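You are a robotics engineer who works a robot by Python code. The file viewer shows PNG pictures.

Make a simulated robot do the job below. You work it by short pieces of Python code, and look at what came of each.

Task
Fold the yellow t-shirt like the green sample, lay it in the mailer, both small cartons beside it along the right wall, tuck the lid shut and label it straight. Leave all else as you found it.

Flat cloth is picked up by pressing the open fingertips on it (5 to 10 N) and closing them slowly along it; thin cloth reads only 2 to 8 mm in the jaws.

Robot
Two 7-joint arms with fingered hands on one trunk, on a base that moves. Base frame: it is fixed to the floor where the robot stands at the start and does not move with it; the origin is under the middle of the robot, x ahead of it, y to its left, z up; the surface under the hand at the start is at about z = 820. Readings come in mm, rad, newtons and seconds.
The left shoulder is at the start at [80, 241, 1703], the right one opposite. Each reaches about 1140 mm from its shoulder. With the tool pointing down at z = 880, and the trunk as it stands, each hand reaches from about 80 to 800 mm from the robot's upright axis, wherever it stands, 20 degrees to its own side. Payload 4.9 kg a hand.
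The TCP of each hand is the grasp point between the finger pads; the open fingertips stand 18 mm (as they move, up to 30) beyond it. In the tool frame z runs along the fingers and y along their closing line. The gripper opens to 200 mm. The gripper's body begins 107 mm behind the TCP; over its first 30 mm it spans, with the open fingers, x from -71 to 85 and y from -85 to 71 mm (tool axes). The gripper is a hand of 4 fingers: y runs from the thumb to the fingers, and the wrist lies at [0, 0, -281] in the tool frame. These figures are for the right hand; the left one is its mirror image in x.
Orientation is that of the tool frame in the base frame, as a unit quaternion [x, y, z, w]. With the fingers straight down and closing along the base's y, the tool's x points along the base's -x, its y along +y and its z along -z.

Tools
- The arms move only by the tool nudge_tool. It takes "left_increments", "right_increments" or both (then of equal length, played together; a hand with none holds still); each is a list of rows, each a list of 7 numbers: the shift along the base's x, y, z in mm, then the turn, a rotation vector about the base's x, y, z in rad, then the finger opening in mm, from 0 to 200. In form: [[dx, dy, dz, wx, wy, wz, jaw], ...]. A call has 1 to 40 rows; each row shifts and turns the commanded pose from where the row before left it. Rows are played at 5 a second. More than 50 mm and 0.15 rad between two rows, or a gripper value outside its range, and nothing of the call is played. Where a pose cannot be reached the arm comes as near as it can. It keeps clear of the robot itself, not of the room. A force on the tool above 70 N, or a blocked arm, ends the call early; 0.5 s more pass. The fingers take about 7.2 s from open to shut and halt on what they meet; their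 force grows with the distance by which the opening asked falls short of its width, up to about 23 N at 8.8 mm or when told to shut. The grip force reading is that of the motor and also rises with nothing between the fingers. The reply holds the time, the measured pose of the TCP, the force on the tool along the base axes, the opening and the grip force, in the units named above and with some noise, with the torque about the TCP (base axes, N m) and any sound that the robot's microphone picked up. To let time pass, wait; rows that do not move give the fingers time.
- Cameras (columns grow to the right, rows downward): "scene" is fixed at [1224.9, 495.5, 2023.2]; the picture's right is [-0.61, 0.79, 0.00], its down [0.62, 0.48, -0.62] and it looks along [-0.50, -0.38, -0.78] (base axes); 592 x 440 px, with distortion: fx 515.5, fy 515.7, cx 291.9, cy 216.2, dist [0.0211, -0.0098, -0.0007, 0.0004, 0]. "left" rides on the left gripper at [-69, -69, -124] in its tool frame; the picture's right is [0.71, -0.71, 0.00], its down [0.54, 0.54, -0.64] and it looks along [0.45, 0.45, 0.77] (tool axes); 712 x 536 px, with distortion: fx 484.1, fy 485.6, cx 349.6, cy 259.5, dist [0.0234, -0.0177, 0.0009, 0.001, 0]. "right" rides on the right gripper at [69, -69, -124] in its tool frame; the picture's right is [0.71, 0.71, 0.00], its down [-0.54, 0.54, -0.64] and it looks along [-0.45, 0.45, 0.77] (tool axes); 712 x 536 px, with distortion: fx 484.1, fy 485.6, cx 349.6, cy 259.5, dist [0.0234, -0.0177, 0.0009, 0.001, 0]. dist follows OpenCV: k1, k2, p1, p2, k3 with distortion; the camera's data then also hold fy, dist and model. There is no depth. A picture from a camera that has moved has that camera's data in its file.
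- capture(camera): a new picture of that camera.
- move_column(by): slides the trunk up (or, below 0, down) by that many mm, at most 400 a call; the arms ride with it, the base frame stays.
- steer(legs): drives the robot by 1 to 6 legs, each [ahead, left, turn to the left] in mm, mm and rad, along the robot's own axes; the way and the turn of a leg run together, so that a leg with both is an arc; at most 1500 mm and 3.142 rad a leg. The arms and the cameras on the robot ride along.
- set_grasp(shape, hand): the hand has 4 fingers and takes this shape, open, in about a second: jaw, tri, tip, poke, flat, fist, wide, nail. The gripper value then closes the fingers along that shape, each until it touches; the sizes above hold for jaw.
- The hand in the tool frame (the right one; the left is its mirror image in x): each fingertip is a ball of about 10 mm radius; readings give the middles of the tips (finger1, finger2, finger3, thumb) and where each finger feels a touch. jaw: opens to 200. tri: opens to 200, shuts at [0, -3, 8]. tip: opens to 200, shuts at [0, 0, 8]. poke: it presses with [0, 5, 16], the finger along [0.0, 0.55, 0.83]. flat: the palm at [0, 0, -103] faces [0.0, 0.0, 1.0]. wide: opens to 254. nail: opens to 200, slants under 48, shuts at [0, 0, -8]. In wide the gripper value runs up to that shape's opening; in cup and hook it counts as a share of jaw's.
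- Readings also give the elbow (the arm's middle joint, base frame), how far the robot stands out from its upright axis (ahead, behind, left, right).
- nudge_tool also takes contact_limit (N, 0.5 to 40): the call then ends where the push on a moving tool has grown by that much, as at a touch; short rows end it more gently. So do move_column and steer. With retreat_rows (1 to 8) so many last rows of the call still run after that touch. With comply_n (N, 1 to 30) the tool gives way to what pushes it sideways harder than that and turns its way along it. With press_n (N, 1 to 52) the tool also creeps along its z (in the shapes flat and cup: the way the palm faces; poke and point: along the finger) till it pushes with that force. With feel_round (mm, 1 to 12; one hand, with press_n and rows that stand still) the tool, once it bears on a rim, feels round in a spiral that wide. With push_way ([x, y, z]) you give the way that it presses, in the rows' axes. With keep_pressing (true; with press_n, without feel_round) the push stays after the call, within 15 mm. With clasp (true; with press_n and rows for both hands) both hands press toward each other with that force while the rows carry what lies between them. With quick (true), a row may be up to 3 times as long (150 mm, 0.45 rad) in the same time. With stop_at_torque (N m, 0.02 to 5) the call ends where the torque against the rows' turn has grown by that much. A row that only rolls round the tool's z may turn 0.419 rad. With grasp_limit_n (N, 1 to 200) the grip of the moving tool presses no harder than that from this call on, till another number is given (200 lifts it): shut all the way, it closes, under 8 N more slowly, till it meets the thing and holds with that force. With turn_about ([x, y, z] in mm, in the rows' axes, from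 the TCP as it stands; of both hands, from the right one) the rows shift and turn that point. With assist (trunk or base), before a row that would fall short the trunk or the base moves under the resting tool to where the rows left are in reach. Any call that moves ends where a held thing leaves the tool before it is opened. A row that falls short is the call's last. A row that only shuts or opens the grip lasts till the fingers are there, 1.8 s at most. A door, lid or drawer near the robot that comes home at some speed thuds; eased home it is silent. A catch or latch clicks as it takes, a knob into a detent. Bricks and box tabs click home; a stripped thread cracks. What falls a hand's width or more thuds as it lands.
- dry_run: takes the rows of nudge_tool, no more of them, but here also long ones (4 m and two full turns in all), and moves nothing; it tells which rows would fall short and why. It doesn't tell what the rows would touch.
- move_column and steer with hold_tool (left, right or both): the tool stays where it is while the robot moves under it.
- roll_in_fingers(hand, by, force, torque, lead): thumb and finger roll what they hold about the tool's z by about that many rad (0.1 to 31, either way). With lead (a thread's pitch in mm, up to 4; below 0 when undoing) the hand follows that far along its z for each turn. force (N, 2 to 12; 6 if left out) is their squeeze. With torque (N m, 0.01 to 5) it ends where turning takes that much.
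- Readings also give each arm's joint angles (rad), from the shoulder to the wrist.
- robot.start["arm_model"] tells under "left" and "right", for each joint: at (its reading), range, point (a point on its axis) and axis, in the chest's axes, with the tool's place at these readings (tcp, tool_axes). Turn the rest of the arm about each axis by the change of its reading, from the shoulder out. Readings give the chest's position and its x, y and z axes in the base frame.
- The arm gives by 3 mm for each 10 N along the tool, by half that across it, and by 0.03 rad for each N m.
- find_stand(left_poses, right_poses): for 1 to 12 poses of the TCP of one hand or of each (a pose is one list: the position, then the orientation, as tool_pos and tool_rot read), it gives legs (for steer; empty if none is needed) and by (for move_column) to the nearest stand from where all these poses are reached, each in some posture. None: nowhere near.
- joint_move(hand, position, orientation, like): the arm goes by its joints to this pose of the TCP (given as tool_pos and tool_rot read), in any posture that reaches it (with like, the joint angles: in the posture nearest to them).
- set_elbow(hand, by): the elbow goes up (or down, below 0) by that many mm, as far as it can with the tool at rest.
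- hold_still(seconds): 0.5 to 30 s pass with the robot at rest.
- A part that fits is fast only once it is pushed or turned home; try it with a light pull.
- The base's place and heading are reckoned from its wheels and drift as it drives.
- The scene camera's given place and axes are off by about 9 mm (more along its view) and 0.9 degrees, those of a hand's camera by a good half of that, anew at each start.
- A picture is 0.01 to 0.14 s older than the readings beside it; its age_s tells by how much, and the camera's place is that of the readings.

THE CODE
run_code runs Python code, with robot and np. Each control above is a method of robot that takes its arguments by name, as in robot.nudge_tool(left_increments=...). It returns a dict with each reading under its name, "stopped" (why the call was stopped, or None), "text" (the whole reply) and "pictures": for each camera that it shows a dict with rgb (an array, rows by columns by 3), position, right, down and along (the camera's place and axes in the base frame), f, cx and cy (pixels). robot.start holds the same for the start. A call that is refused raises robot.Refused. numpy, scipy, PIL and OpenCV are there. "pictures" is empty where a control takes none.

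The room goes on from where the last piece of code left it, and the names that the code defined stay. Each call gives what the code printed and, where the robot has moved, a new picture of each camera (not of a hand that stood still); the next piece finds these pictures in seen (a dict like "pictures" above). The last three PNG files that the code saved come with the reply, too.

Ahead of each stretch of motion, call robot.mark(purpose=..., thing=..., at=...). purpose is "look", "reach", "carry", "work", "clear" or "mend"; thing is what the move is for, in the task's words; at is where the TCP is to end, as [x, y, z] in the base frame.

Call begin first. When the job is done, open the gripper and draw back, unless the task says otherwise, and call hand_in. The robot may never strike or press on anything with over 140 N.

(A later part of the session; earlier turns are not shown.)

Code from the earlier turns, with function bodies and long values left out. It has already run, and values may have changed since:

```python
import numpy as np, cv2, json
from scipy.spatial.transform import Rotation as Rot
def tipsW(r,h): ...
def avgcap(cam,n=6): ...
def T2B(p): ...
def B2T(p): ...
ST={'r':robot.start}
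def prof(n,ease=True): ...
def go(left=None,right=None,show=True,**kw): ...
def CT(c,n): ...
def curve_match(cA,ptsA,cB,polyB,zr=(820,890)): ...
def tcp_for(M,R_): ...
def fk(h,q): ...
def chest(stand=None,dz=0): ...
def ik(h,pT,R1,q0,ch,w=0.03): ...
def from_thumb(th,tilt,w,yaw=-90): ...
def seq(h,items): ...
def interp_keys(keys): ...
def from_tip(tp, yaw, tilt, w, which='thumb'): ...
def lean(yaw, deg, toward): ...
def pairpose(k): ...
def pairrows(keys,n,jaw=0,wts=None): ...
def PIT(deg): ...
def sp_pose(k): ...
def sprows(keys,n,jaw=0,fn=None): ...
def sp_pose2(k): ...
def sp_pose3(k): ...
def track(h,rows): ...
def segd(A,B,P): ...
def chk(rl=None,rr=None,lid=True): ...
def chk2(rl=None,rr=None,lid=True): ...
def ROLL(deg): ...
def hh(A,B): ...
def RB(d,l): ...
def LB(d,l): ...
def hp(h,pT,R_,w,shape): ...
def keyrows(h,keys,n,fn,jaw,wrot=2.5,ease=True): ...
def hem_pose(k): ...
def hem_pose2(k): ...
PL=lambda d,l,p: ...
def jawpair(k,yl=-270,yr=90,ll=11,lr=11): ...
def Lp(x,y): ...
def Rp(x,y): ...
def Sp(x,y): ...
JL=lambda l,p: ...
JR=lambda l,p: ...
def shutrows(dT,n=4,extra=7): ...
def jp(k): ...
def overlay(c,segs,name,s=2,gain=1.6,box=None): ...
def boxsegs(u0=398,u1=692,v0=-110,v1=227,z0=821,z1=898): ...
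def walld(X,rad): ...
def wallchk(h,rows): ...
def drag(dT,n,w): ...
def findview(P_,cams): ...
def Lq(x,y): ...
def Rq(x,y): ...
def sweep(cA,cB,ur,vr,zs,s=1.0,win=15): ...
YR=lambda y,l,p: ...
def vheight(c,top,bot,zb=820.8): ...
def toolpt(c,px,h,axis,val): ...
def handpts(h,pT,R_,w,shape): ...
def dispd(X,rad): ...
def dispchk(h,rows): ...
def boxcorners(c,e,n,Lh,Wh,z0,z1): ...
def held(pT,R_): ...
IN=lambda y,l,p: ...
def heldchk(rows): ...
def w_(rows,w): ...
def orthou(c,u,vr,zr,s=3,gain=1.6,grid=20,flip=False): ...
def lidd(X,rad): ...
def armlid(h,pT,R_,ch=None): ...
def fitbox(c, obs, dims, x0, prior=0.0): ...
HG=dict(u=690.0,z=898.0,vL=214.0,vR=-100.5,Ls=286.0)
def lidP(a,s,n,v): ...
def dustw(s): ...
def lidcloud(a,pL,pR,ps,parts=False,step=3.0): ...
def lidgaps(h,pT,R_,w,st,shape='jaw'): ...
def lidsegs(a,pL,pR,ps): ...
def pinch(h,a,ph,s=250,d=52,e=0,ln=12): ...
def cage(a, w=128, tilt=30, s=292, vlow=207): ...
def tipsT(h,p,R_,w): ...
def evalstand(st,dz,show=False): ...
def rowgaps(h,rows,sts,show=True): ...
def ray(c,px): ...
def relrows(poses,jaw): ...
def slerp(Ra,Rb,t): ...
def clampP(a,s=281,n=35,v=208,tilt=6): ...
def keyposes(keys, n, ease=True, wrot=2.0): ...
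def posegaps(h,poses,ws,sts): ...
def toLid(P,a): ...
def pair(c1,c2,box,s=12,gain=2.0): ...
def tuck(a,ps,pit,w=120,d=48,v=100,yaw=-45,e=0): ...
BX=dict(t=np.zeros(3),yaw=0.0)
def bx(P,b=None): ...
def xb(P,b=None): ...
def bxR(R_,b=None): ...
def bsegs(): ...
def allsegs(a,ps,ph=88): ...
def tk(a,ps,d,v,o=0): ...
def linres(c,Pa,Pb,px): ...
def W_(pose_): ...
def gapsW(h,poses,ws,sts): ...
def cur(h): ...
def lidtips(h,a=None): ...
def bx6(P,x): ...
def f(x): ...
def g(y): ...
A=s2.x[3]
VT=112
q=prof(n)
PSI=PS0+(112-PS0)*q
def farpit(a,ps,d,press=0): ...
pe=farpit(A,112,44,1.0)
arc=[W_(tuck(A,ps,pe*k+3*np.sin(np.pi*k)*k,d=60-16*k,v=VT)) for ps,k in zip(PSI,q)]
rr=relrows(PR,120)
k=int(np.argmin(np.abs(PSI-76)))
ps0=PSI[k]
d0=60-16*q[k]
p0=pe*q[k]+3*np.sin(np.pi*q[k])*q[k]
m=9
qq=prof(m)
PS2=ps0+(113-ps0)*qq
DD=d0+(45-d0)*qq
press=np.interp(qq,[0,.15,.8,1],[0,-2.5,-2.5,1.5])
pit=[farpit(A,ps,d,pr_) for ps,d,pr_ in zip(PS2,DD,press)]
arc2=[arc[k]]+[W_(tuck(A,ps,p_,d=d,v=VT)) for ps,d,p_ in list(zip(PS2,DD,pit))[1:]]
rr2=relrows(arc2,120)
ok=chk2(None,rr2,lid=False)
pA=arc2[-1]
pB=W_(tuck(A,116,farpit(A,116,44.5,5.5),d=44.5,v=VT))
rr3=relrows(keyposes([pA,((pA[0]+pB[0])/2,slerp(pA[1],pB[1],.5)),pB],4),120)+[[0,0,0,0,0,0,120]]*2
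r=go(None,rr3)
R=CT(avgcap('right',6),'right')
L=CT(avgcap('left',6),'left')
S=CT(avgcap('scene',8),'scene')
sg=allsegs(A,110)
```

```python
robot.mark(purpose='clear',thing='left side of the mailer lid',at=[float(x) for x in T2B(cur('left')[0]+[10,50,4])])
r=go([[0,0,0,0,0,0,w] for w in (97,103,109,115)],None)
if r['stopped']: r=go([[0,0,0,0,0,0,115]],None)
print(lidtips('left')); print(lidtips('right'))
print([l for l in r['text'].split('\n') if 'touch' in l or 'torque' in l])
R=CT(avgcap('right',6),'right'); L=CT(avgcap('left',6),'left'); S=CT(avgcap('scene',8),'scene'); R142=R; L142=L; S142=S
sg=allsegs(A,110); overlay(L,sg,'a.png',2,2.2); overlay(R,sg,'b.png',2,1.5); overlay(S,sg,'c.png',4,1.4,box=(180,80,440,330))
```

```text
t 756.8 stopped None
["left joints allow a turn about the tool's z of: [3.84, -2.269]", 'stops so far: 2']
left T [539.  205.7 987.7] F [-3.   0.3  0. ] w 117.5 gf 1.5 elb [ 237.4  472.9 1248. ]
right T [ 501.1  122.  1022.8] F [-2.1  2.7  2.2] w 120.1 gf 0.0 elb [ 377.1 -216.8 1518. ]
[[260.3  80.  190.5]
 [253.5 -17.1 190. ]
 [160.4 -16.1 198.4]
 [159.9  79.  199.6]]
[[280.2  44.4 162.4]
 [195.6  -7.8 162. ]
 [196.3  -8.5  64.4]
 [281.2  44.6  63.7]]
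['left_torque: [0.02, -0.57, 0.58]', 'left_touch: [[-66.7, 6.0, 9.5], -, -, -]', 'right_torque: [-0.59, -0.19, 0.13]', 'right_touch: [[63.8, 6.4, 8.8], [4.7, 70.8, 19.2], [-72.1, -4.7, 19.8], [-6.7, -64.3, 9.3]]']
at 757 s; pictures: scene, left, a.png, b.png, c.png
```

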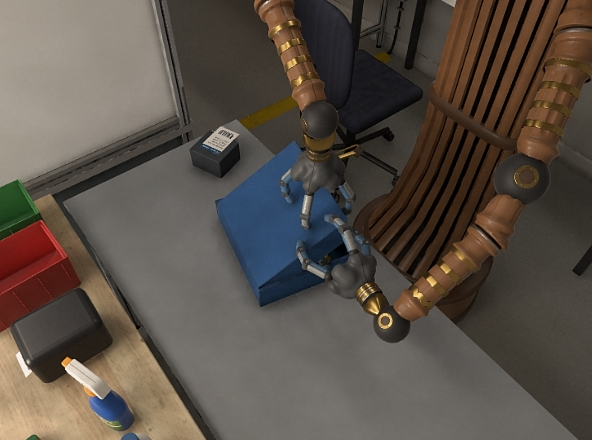

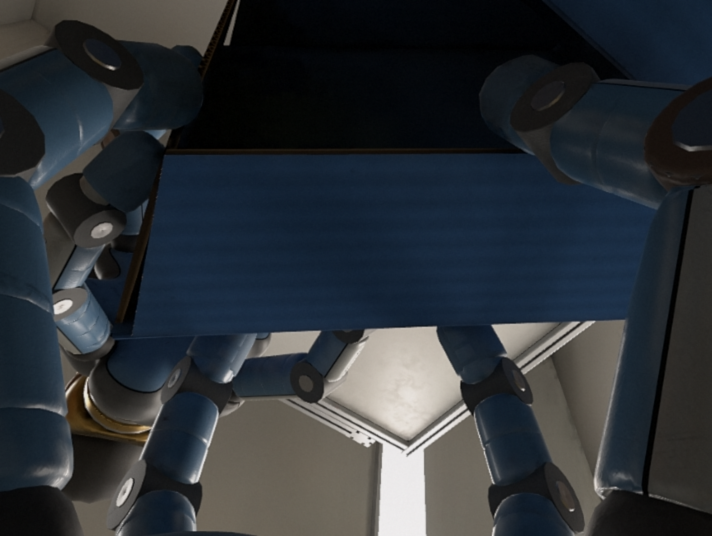

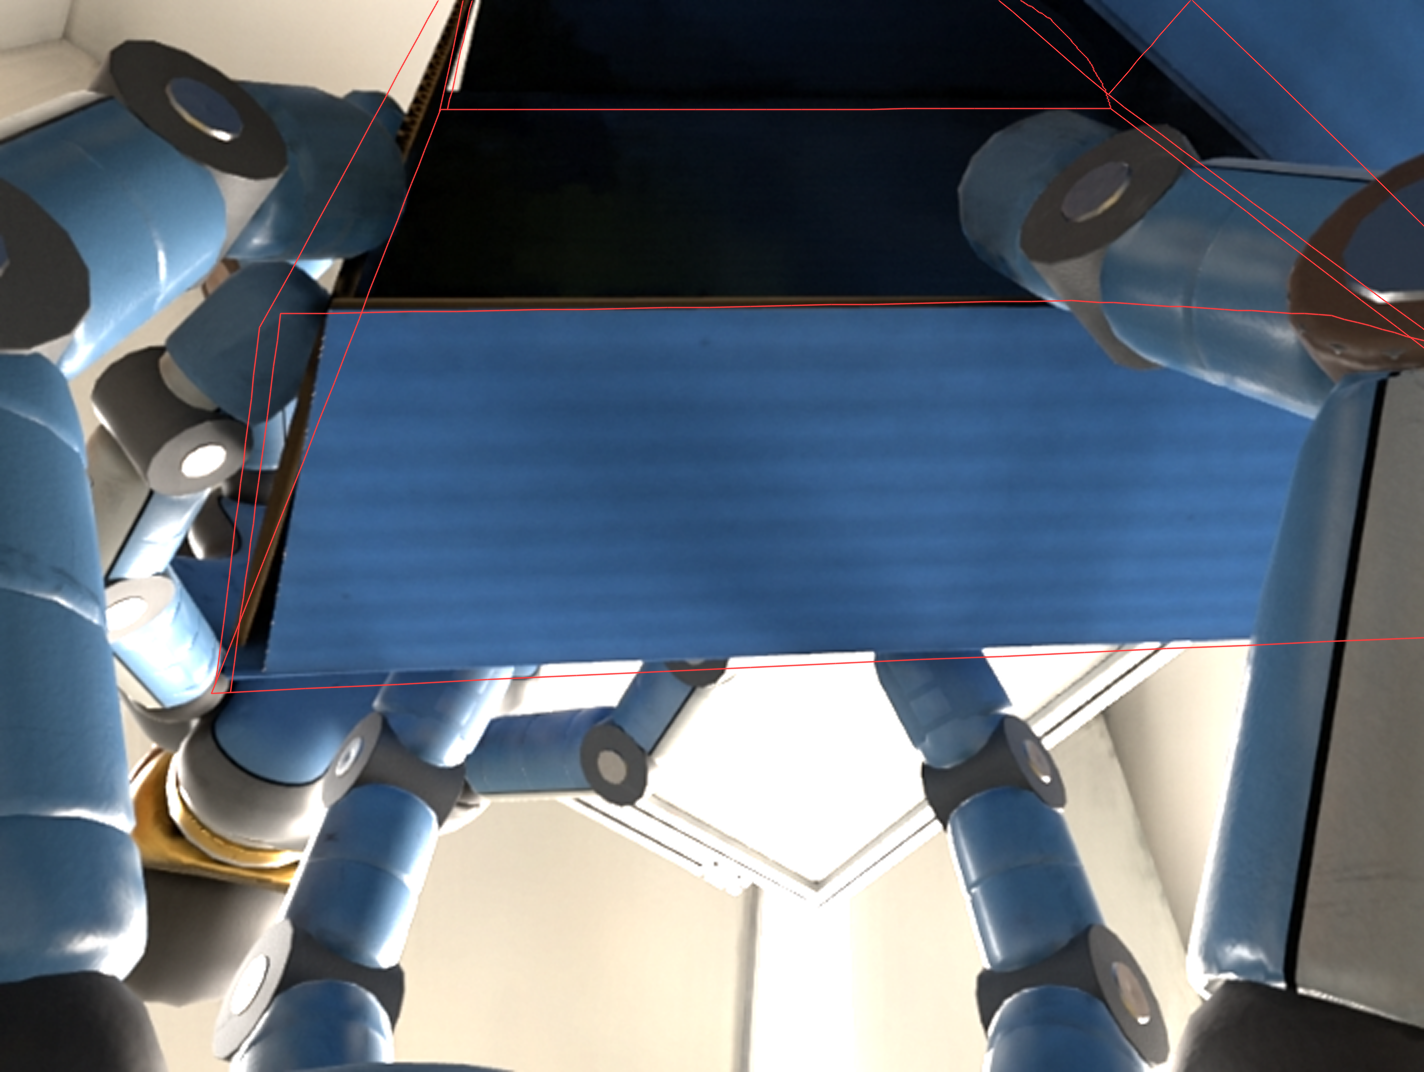

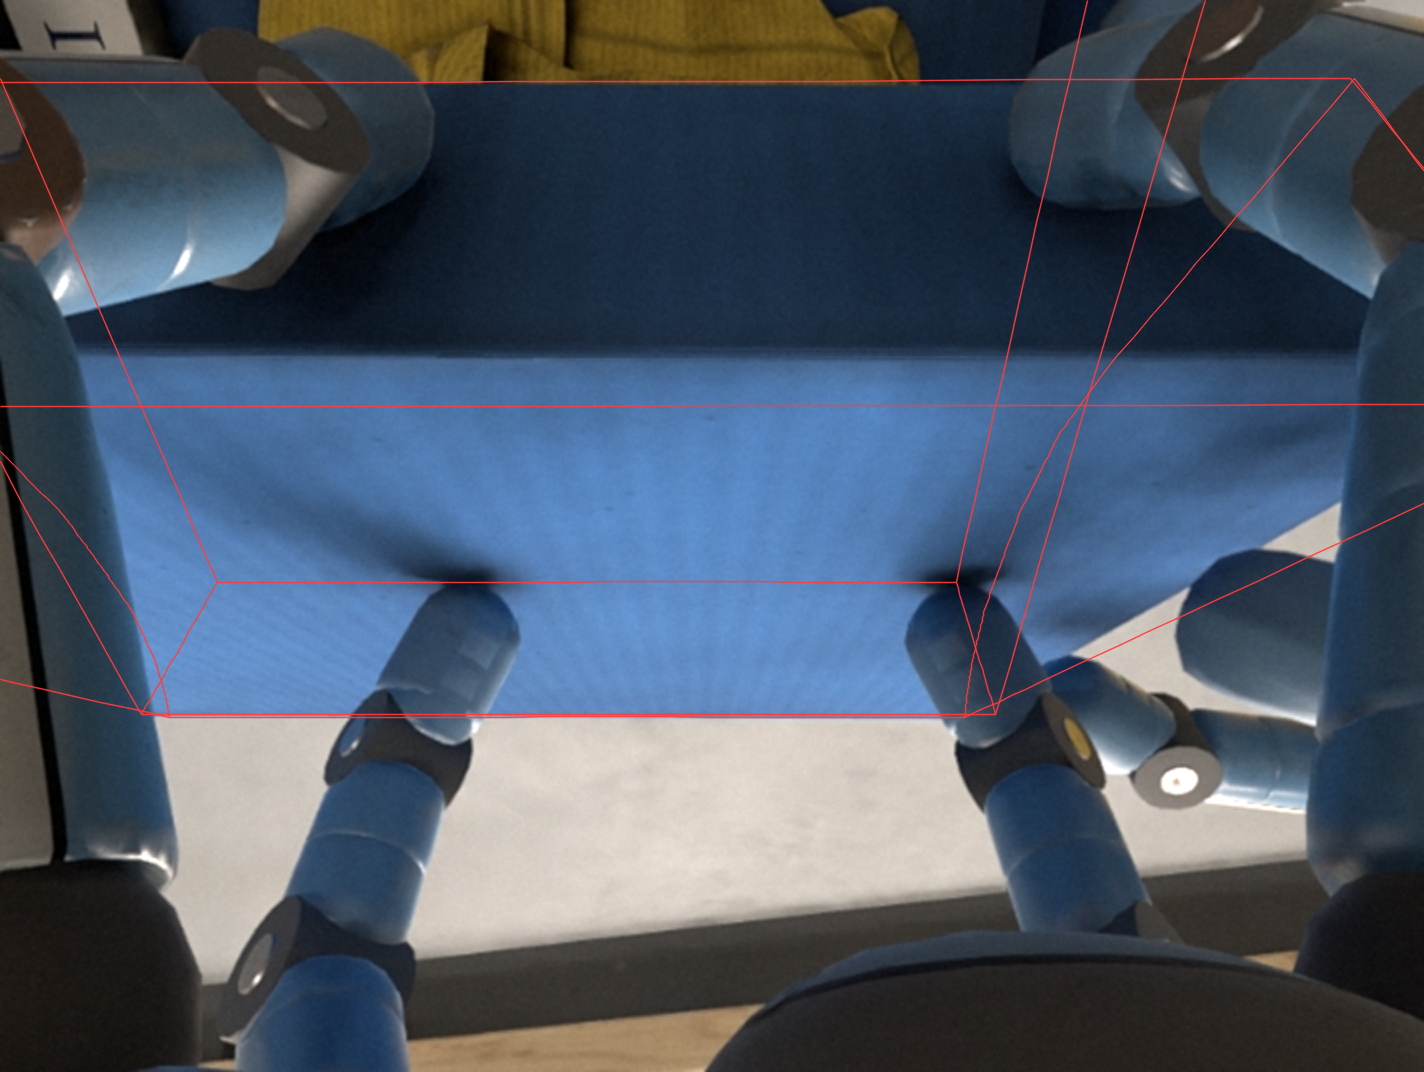

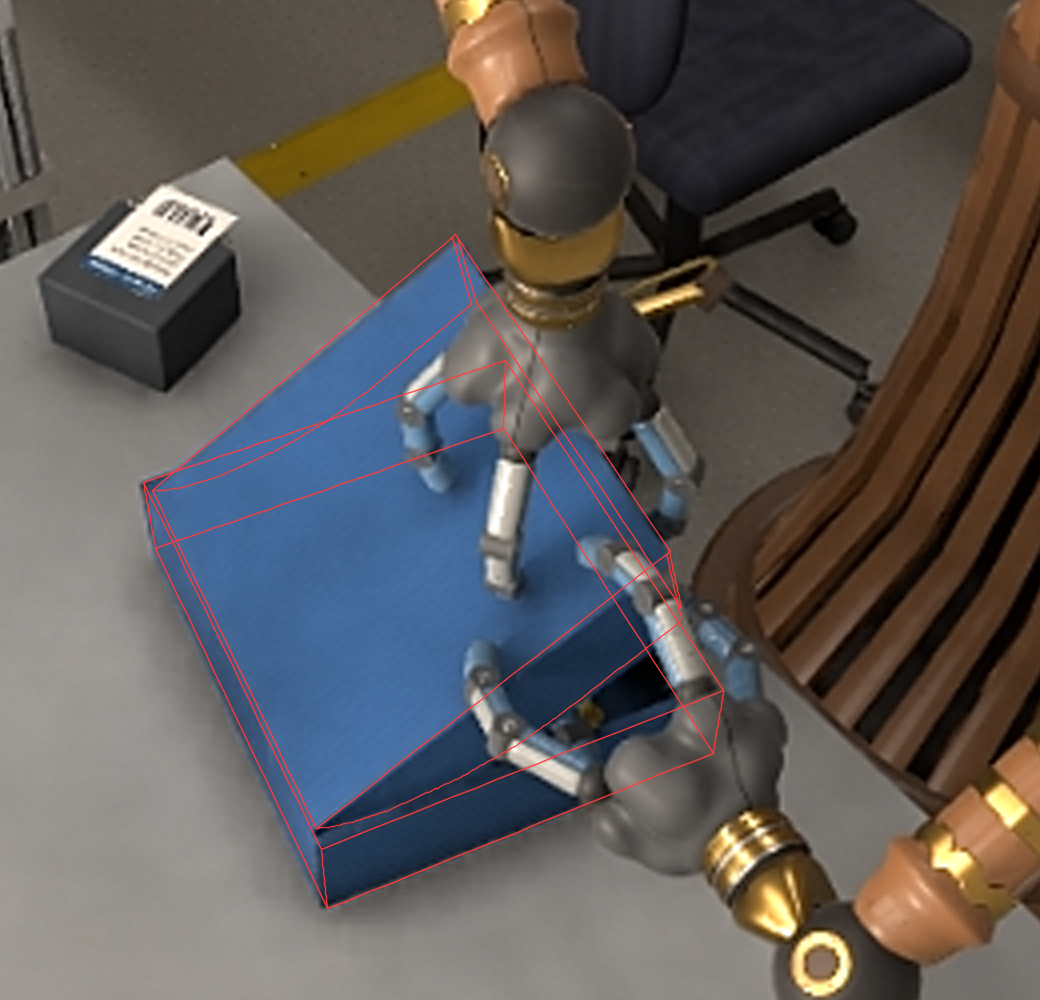

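```python
ev=Rot.from_euler('z',BX['yaw'],degrees=True).apply([0,1.,0]); eu=Rot.from_euler('z',BX['yaw'],degrees=True).apply([1.,0,0])
def swing(pose_,deg):
    # turn a hand pose about the lid's hinge, deg>0 closes
    H=bx(np.array([HG['u'],57,HG['z']])); Q=Rot.from_rotvec(-ev*np.radians(deg))
    return H+Q.apply(pose_[0]-H),Rot.from_rotvec(T2B(-ev)*np.radians(deg))*pose_[1]
pl0=cur('left'); pr0=cur('right')
Lend=(np.array([590,340,1000.]),JL(12,0))
keys=[pl0,(pl0[0]+ev*14-eu*3+[0,0,1.5],pl0[1]),(pl0[0]+ev*48-eu*3+[0,0,3],pl0[1]),(pl0[0]+ev*90+[5,0,10],slerp(pl0[1],Lend[1],.3)),Lend]
PL1=keyposes(keys[:3],6); PL2=keyposes(keys[2:],16,wrot=1.5)
n=16; q=prof(n); PR=[swing(pr0,21.3*k) for k in q]
print(np.round(xb(tipsT('right',*PR[-1],120)),1))
rl=relrows(PL1,115)+relrows(PL2,list(np.linspace(112,40,16))); rr=[[0,0,0,0,0,0,120]]*6+relrows(PR,120)
G=gapsW('left',PL1+PL2[1:],[115]*7+list(np.linspace(112,40,16)),[(31.5,88,88,115)]*7+[(31.5-21.3*k,88,88,115) for k in q[1:]])
print([min(g['lid'],g['L'],g['T']) for g in G]); print([g['wall'] for g in G])
print(chk2(rl,rr,lid=False))
```

```text
[[399.7 162.5 913.7]
 [492.6 162.1 947.9]
 [492.2  63.1 947.7]
 [399.4  63.5 913.4]]
[-4, -4, -4, -6, -1, 7, 12, 16, 25, 36, 45, 51, 57, 62, 67, 72, 77, 82, 88, 94, 100, 106, 110]
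[1, 3, 5, 11, 17, 20, 23, 29, 39, 51, 63, 75, 86, 96, 106, 113, 120, 122, 123, 122, 122, 123, 124]
left n 22 elbow v 351 466 end [ 348.  351. 1370.] lid 121 err 111.2 step 11 0.115
right n 22 elbow v -213 -159 end [ 378. -159. 1479.] lid 185 err 0.0 step 6 0.026
hand-hand 32 at 0 hand-lid {'left': 37, 'right': 103} lowest {'left': 893, 'right': 903}
True
at 757 s; pictures: scene
```

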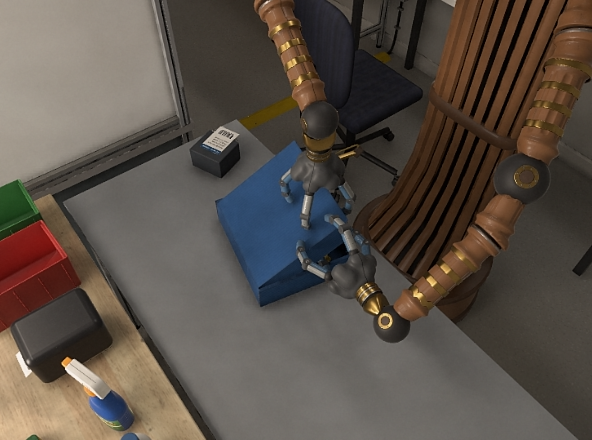

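```python
for t in track('left',rl)[5::2]: print(np.round(t[0]),t[4],np.round(t[2]),np.round(t[5],2))
keys=[pl0,(pl0[0]+ev*14-eu*3+[0,0,1.5],pl0[1]),(pl0[0]+ev*48-eu*3+[0,0,3],pl0[1]),(pl0[0]+ev*75-eu*3+[0,0,10],pl0[1])]
rl=relrows(keyposes(keys,9),115); rl=rl+[[0,0,0,0,0,0,115]]*(22-len(rl))
ok=chk2(rl,rr,lid=False)
if ok:
    robot.mark(purpose='work',thing='mailer lid',at=[float(x) for x in T2B(PR[-1][0])])
    r=go(rl,rr)
    A=10.2; print(lidtips('right')); print(np.round(xb(B2T(tipsW(ST['r'],'right'))),1))
    print([l for l in r['text'].split('\n') if 'touch' in l or 'torque' in l])
    R=CT(avgcap('right',6),'right'); L=CT(avgcap('left',6),'left'); S=CT(avgcap('scene',8),'scene'); R143=R; L143=L; S143=S
    sg=allsegs(A,115); overlay(L,sg,'a.png',2,2.0); overlay(R,sg,'b.png',2,1.8); overlay(S,sg,'c.png',4,1.4,box=(180,80,440,330))
```

```text
[546. 253. 991.] 2.9 [ 271.  428. 1261.] [ 0.43  0.92 -1.55  0.19 -0.42  1.8   0.7 ]
[551. 264. 993.] 1.4 [ 284.  412. 1273.] [ 0.38  0.95 -1.56  0.09 -0.45  1.83  0.66]
[557. 280. 996.] 11.3 [ 295.  416. 1290.] [ 0.38  1.   -1.62  0.09 -0.51  1.8   0.63]
[563. 293. 998.] 23.5 [ 306.  416. 1307.] [ 0.37  1.05 -1.67  0.09 -0.57  1.76  0.6 ]
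[569. 305. 998.] 38.4 [ 317.  412. 1324.] [ 0.34  1.1  -1.73  0.09 -0.64  1.71  0.57]
[575. 316. 999.] 55.8 [ 327.  403. 1340.] [ 0.31  1.15 -1.79  0.09 -0.71  1.65  0.56]
[ 581.  327. 1000.] 75.6 [ 337.  389. 1354.] [ 0.27  1.19 -1.86  0.09 -0.79  1.59  0.56]
[ 587.  335. 1000.] 97.3 [ 345.  368. 1366.] [ 0.21  1.22 -1.94  0.09 -0.88  1.52  0.59]
[ 590.  340. 1000.] 111.2 [ 348.  351. 1370.] [ 0.17  1.24 -2.    0.09 -0.95  1.48  0.62]
left n 22 elbow v 427 466 end [ 271.  441. 1267.] lid 161 err 8.2 step 10 0.0
right n 22 elbow v -213 -159 end [ 378. -159. 1479.] lid 185 err 0.0 step 6 0.026
left hand would fall short: row 6, 8 (row 6: the arm is stretched; short by 4.0 mm and 0.0 rad; the last pose is in reach with the trunk moved by -150.0 mm; with assist the robot looks for a place from which the rows are in reach)
left fingertips at the last pose, as now bent (base frame): [[537.0, 160.0, 984.0], [587.0, 132.0, 1063.0], [660.0, 106.0, 1010.0], [615.0, 132.0, 932.0]]
right fingertips at the last pose, as now bent (base frame): [[472.0, 73.0, 913.0], [555.0, 32.0, 946.0], [511.0, -57.0, 946.0], [427.0, -14.0, 912.0]]
hand-hand 32 at 0 hand-lid {'left': 40, 'right': 103} lowest {'left': 893, 'right': 903}
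at 757 s; pictures: scene
```

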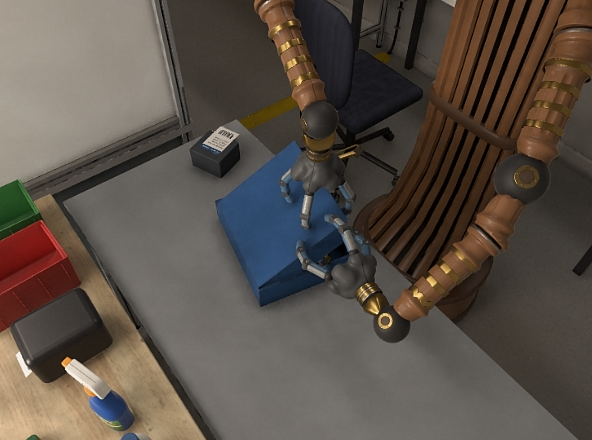

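```python
Lend=(np.array([500,345,1010.]),JL(15,10))
ex=np.array([0,1.,0])
keys=[pl0,(pl0[0]+ex*14+[-3,0,1.5],pl0[1]),(pl0[0]+ex*44+[-6,0,4],slerp(pl0[1],Lend[1],.02)),(pl0[0]+ex*85+[-25,0,14],slerp(pl0[1],Lend[1],.3)),Lend]
PL=keyposes(keys[:3],6)+keyposes(keys[2:],16,wrot=1.5)[1:]; wl=[115]*7+list(np.linspace(112,40,16))
rl=relrows(PL,wl[1:])
G=gapsW('left',PL,wl,[(31.5,88,88,115)]*7+[(31.5-21.3*k,88,88,115) for k in q[1:]])
print([min(g['lid'],g['L']) for g in G]); print([g['T'] for g in G]); print([g['wall'] for g in G])
for t in track('left',rl)[5::2]: print(np.round(t[0]),t[4],np.round(t[2]),np.round(t[5],2))
print(chk2(rl,rr,lid=False))
```

```text
[3, 3, -1, -1, 2, 8, 12, 15, 18, 22, 26, 31, 35, 40, 45, 50, 55, 61, 68, 74, 82, 88, 93]
[-4, -4, -2, 1, 7, 14, 18, 22, 25, 27, 30, 34, 39, 43, 48, 53, 59, 65, 71, 78, 86, 92, 96]
[1, 3, 4, 9, 16, 19, 21, 26, 35, 46, 57, 68, 78, 88, 98, 104, 110, 116, 121, 120, 120, 120, 121]
[533. 250. 992.] 0.0 [ 238.  491. 1255.] [ 0.63  0.9  -1.61  0.52 -0.49  1.64  0.77]
[528. 260. 994.] 0.0 [ 220.  528. 1262.] [ 0.74  0.93 -1.67  0.7  -0.56  1.54  0.8 ]
[520. 276. 999.] 0.0 [ 200.  572. 1280.] [ 0.87  0.99 -1.74  0.91 -0.66  1.41  0.84]
[ 514.  291. 1002.] 0.0 [ 185.  607. 1304.] [ 0.95  1.06 -1.8   1.1  -0.77  1.29  0.88]
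[ 510.  304. 1004.] 0.0 [ 176.  636. 1334.] [ 1.01  1.14 -1.86  1.27 -0.89  1.16  0.94]
[ 506.  317. 1006.] 0.0 [ 172.  660. 1372.] [ 1.05  1.24 -1.92  1.43 -1.03  1.02  1.03]
[ 502.  328. 1008.] 0.0 [ 177.  674. 1418.] [ 1.05  1.35 -2.    1.59 -1.21  0.87  1.17]
[ 500.  339. 1010.] 0.0 [ 193.  676. 1470.] [ 1.02  1.48 -2.09  1.75 -1.49  0.75  1.43]
[ 500.  345. 1010.] 0.0 [ 205.  670. 1493.] [ 0.99  1.53 -2.13  1.83 -1.74  0.73  1.65]
left n 22 elbow v 468 677 end [ 205.  670. 1493.] lid 162 err 0.0 step 10 0.119
right n 22 elbow v -213 -159 end [ 378. -159. 1479.] lid 185 err 0.0 step 6 0.026
hand-hand 32 at 0 hand-lid {'left': 50, 'right': 103} lowest {'left': 893, 'right': 903}
True
at 757 s; pictures: scene
```

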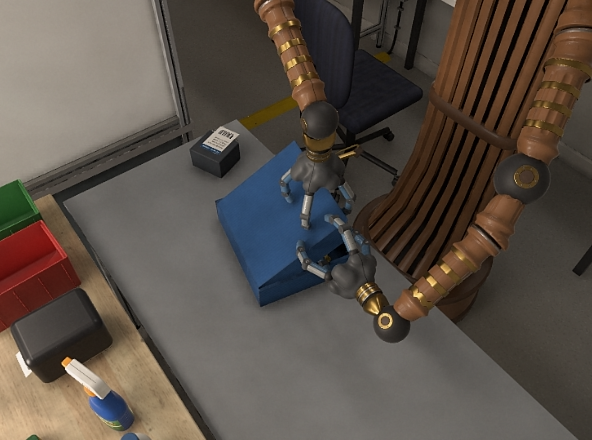

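```python
robot.mark(purpose='work',thing='mailer lid',at=[float(x) for x in T2B(PR[-1][0])])
r=go(rl,rr)
A=10.2; print(lidtips('right')); print(np.round(xb(B2T(tipsW(ST['r'],'right'))),1))
print([l for l in r['text'].split('\n') if 'touch' in l or 'torque' in l or 'joint angles' in l])
R=CT(avgcap('right',6),'right'); L=CT(avgcap('left',6),'left'); S=CT(avgcap('scene',8),'scene'); R143=R; L143=L; S143=S
sg=allsegs(A,115); overlay(L,sg,'a.png',2,2.0); overlay(R,sg,'b.png',2,1.8); overlay(S,sg,'c.png',4,1.4,box=(180,80,440,330))
```

```text
t 758.9 stopped stopped in row 6 (left hand): the held thing left the tool; the commanded pose is now the measured one
["left joints allow a turn about the tool's z of: [3.84, -2.269]", "right joints allow a turn about the tool's z of: [2.269, -3.665]", 'stops so far: 2', 'stopped in row 6 (left hand): the held thing left the tool; the commanded pose is now the measured one']
left T [534.2 246.6 991.5] F [-2.3 -1.3 -0.5] w 114.1 gf 0.0 elb [ 228.   502.5 1257. ]
right T [ 501.6  121.6 1023.3] F [-0.5  2.5  1.4] w 119.6 gf 0.1 elb [ 376.4 -218.  1519. ]
[[275.2 -66.4 162.1]
 [178.9 -82.5 162.1]
 [177.7 -81.9  62.6]
 [276.3 -66.2  63.4]]
[[ 423.9  162.1 1015.6]
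 [ 521.5  162.1 1014.4]
 [ 522.6   62.6 1013.6]
 [ 422.7   63.4 1015.6]]
['left_torque: [-0.04, -0.68, 0.49]', 'left_joint angles: [0.679, 0.909, -1.63, 0.611, -0.52, 1.592, 0.806]', 'right_torque: [-0.43, 0.01, 0.03]', 'right_touch: [[64.0, 6.6, 9.3], [6.0, 70.3, 17.6], [-70.6, -5.1, 20.5], [-6.4, -63.1, 8.5]]', 'right_joint angles: [0.192, 1.585, -2.112, 1.543, 1.611, -1.025, 0.777]']
at 759 s; pictures: scene, left, a.png, b.png, c.png
```

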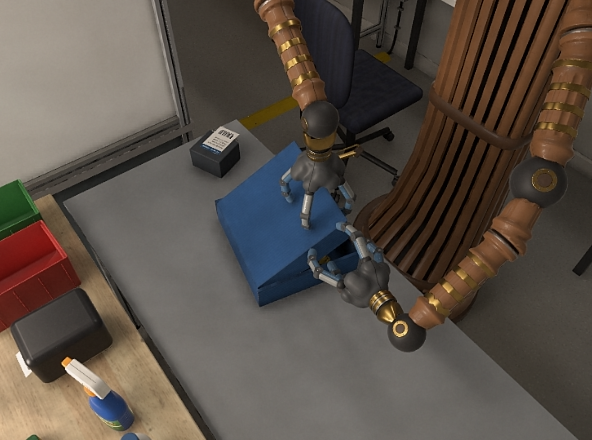

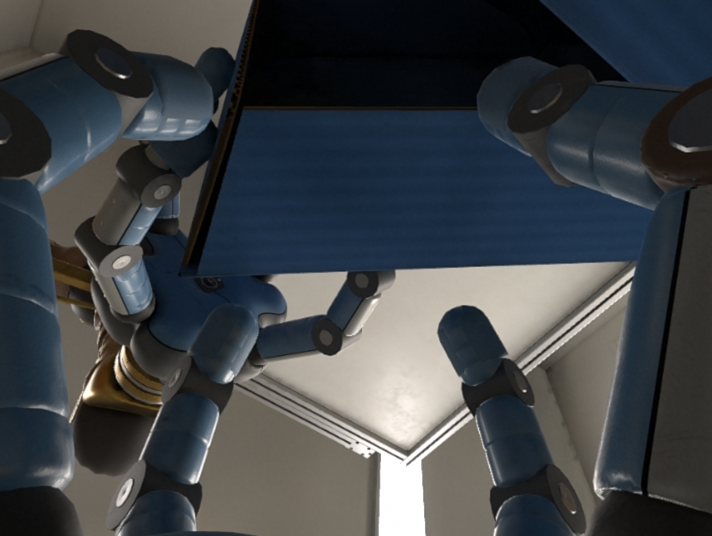

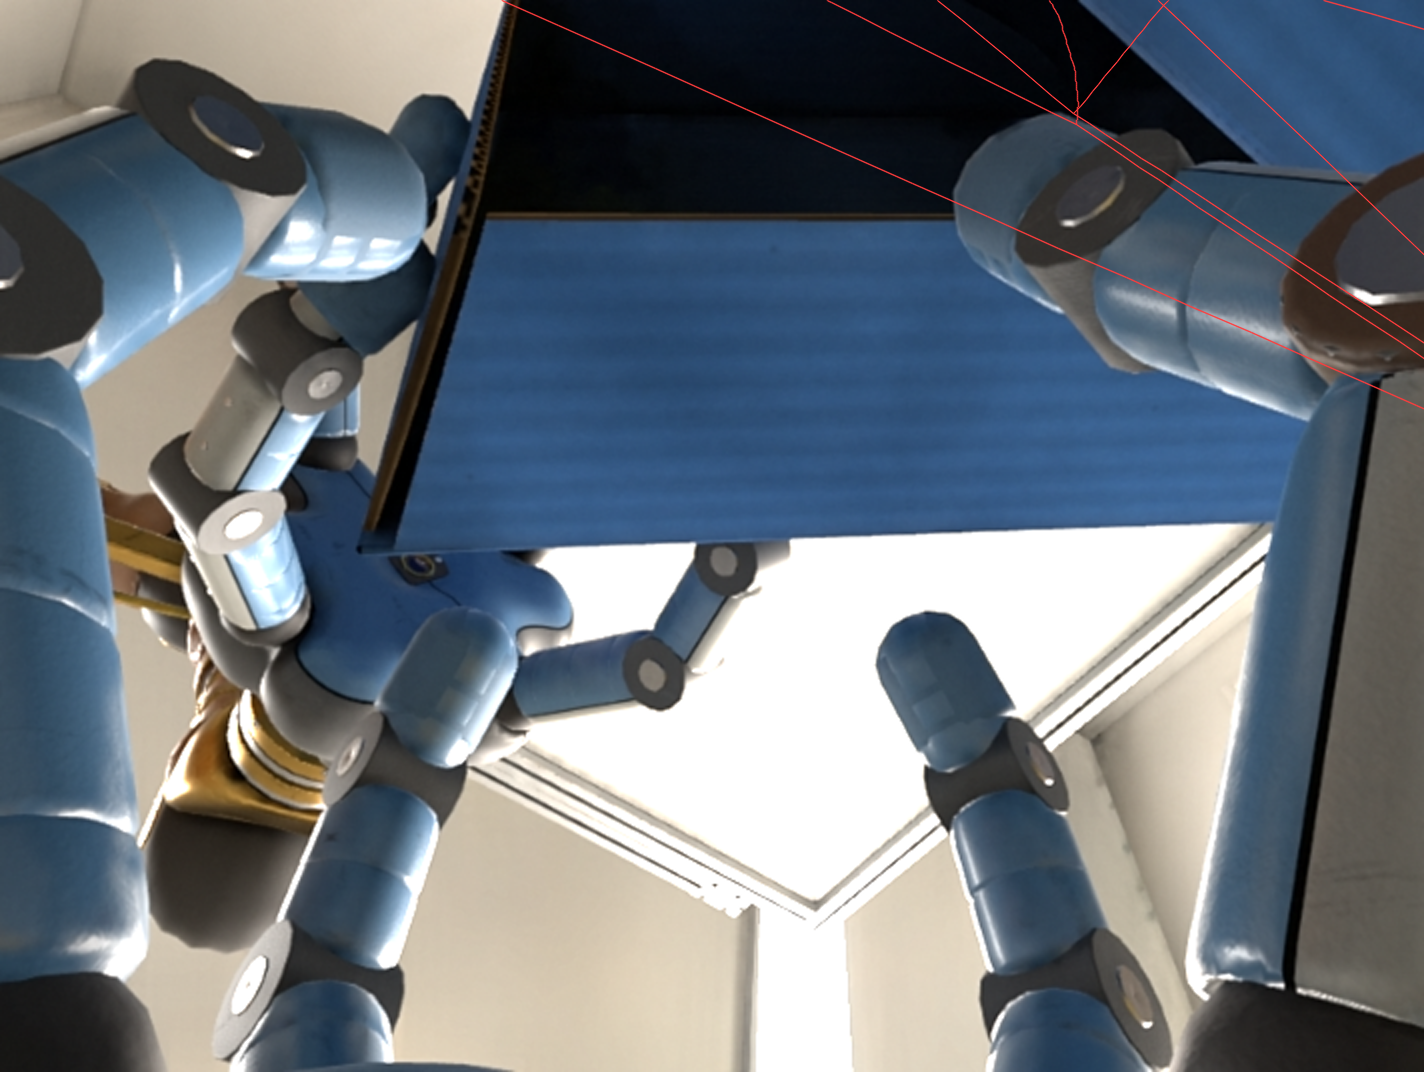

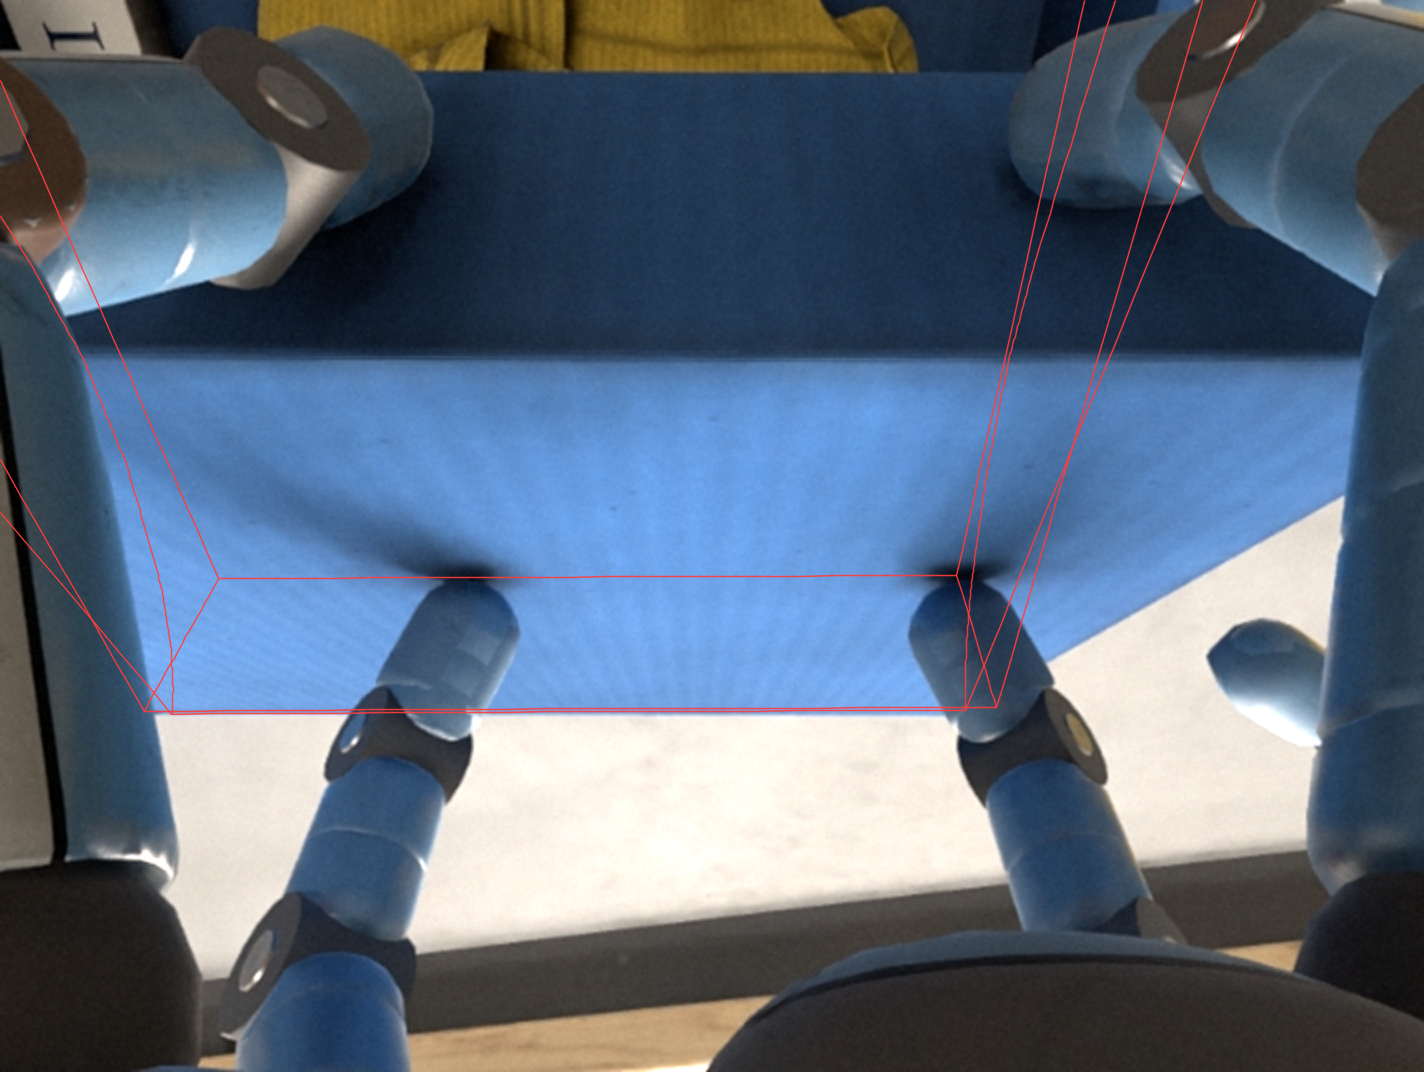

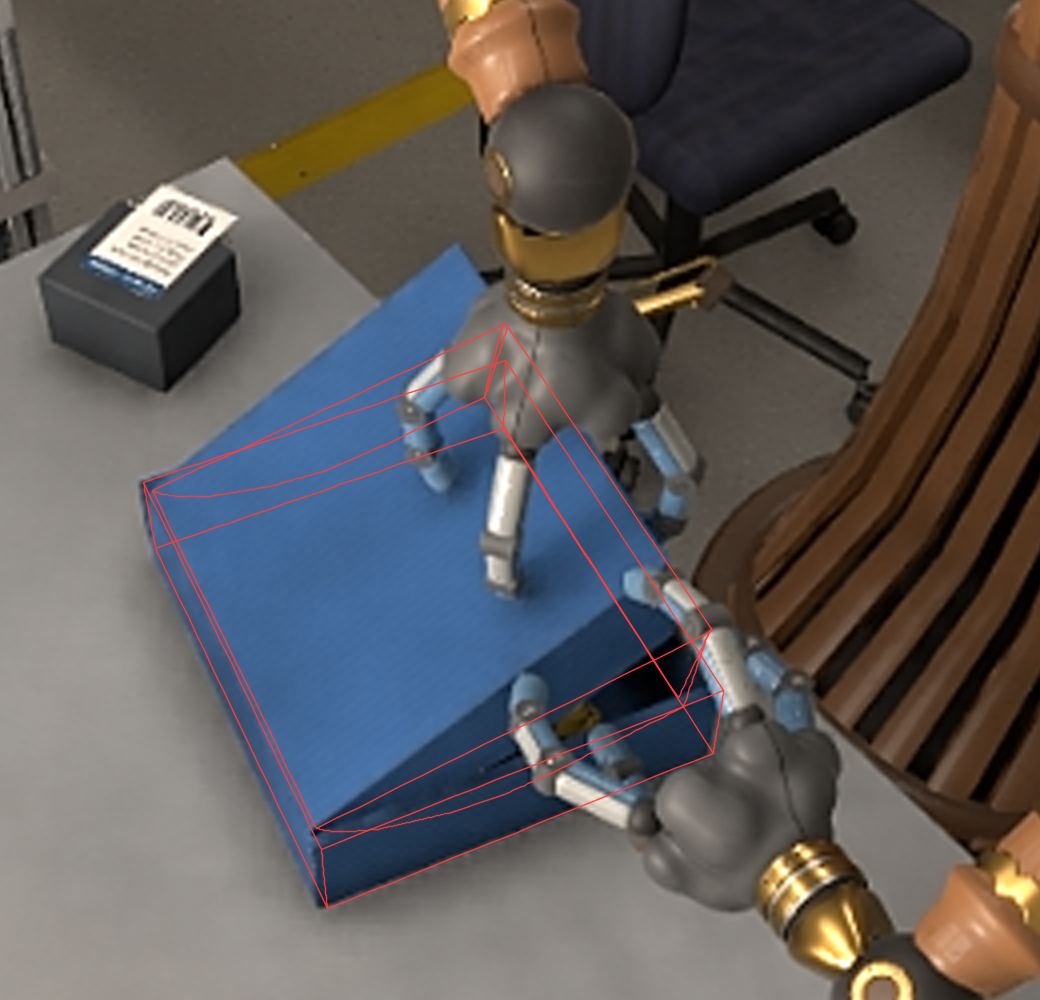

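```python
BX['t']=BX['t']+eu*2
pl0=cur('left'); pr0=cur('right')
PL=keyposes([pl0,(pl0[0]+ex*42+[-19,0,10],slerp(pl0[1],Lend[1],.3)),Lend],16,wrot=1.5)
PR=[swing(pr0,21.6*k) for k in prof(16)]
rl=relrows(PL,list(np.linspace(112,40,16))); rr=relrows(PR,120)
if chk2(rl,rr,lid=False):
    r=go(rl,rr)
    A=9.9; print(lidtips('right')); print(np.round(xb(B2T(tipsW(ST['r'],'right'))),1))
    print([l for l in r['text'].split('\n') if 'touch' in l or 'torque' in l or 'joint angles' in l])
    R=CT(avgcap('right',6),'right'); L=CT(avgcap('left',6),'left'); S=CT(avgcap('scene',8),'scene'); R144=R; L144=L; S144=S
    sg=allsegs(A,113); overlay(L,sg,'a.png',2,2.0); overlay(R,sg,'b.png',2,1.8); overlay(S,sg,'c.png',4,1.4,box=(180,80,440,330))
```

```text
left n 16 elbow v 511 676 end [ 205.  671. 1492.] lid 194 err 0.0 step 9 0.115
right n 16 elbow v -213 -159 end [ 378. -159. 1477.] lid 190 err 0.0 step 6 0.026
hand-hand 54 at 0 hand-lid {'left': 56, 'right': 105} lowest {'left': 902, 'right': 901}
t 763.2 stopped None
["left joints allow a turn about the tool's z of: [4.538, -1.396]", "right joints allow a turn about the tool's z of: [2.793, -4.538]", 'stops so far: 2']
left T [ 499.7  344.3 1011.2] F [-0.3 -0.3  0.2] w 40.0 gf 0.1 elb [ 212.1  662.3 1517. ]
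right T [471.4 128.6 937.2] F [-0.3 -1.3  1.3] w 119.3 gf 0.1 elb [ 373.6 -177.5 1460. ]
[[283.2  39.1 162.5]
 [197.7 -12.1 161.4]
 [199.5 -11.5  63.4]
 [284.5  39.4  63.8]]
[[397.3 162.5 911.7]
 [490.3 161.4 947.4]
 [488.5  63.4 947.1]
 [396.   63.8 911.6]]
['left_torque: [0.0, -0.04, -0.14]', 'left_joint angles: [0.962, 1.588, -2.182, 1.848, -1.71, 0.67, 1.672]', 'right_torque: [0.07, 0.25, 0.0]', 'right_touch: [-, -, [-70.0, -6.3, 20.1], [-4.6, -64.6, 12.0]]', 'right_joint angles: [0.094, 1.464, -2.246, 1.688, 0.955, -1.086, 1.363]']
at 763 s; pictures: scene, right, left, a.png, b.png, c.png
```

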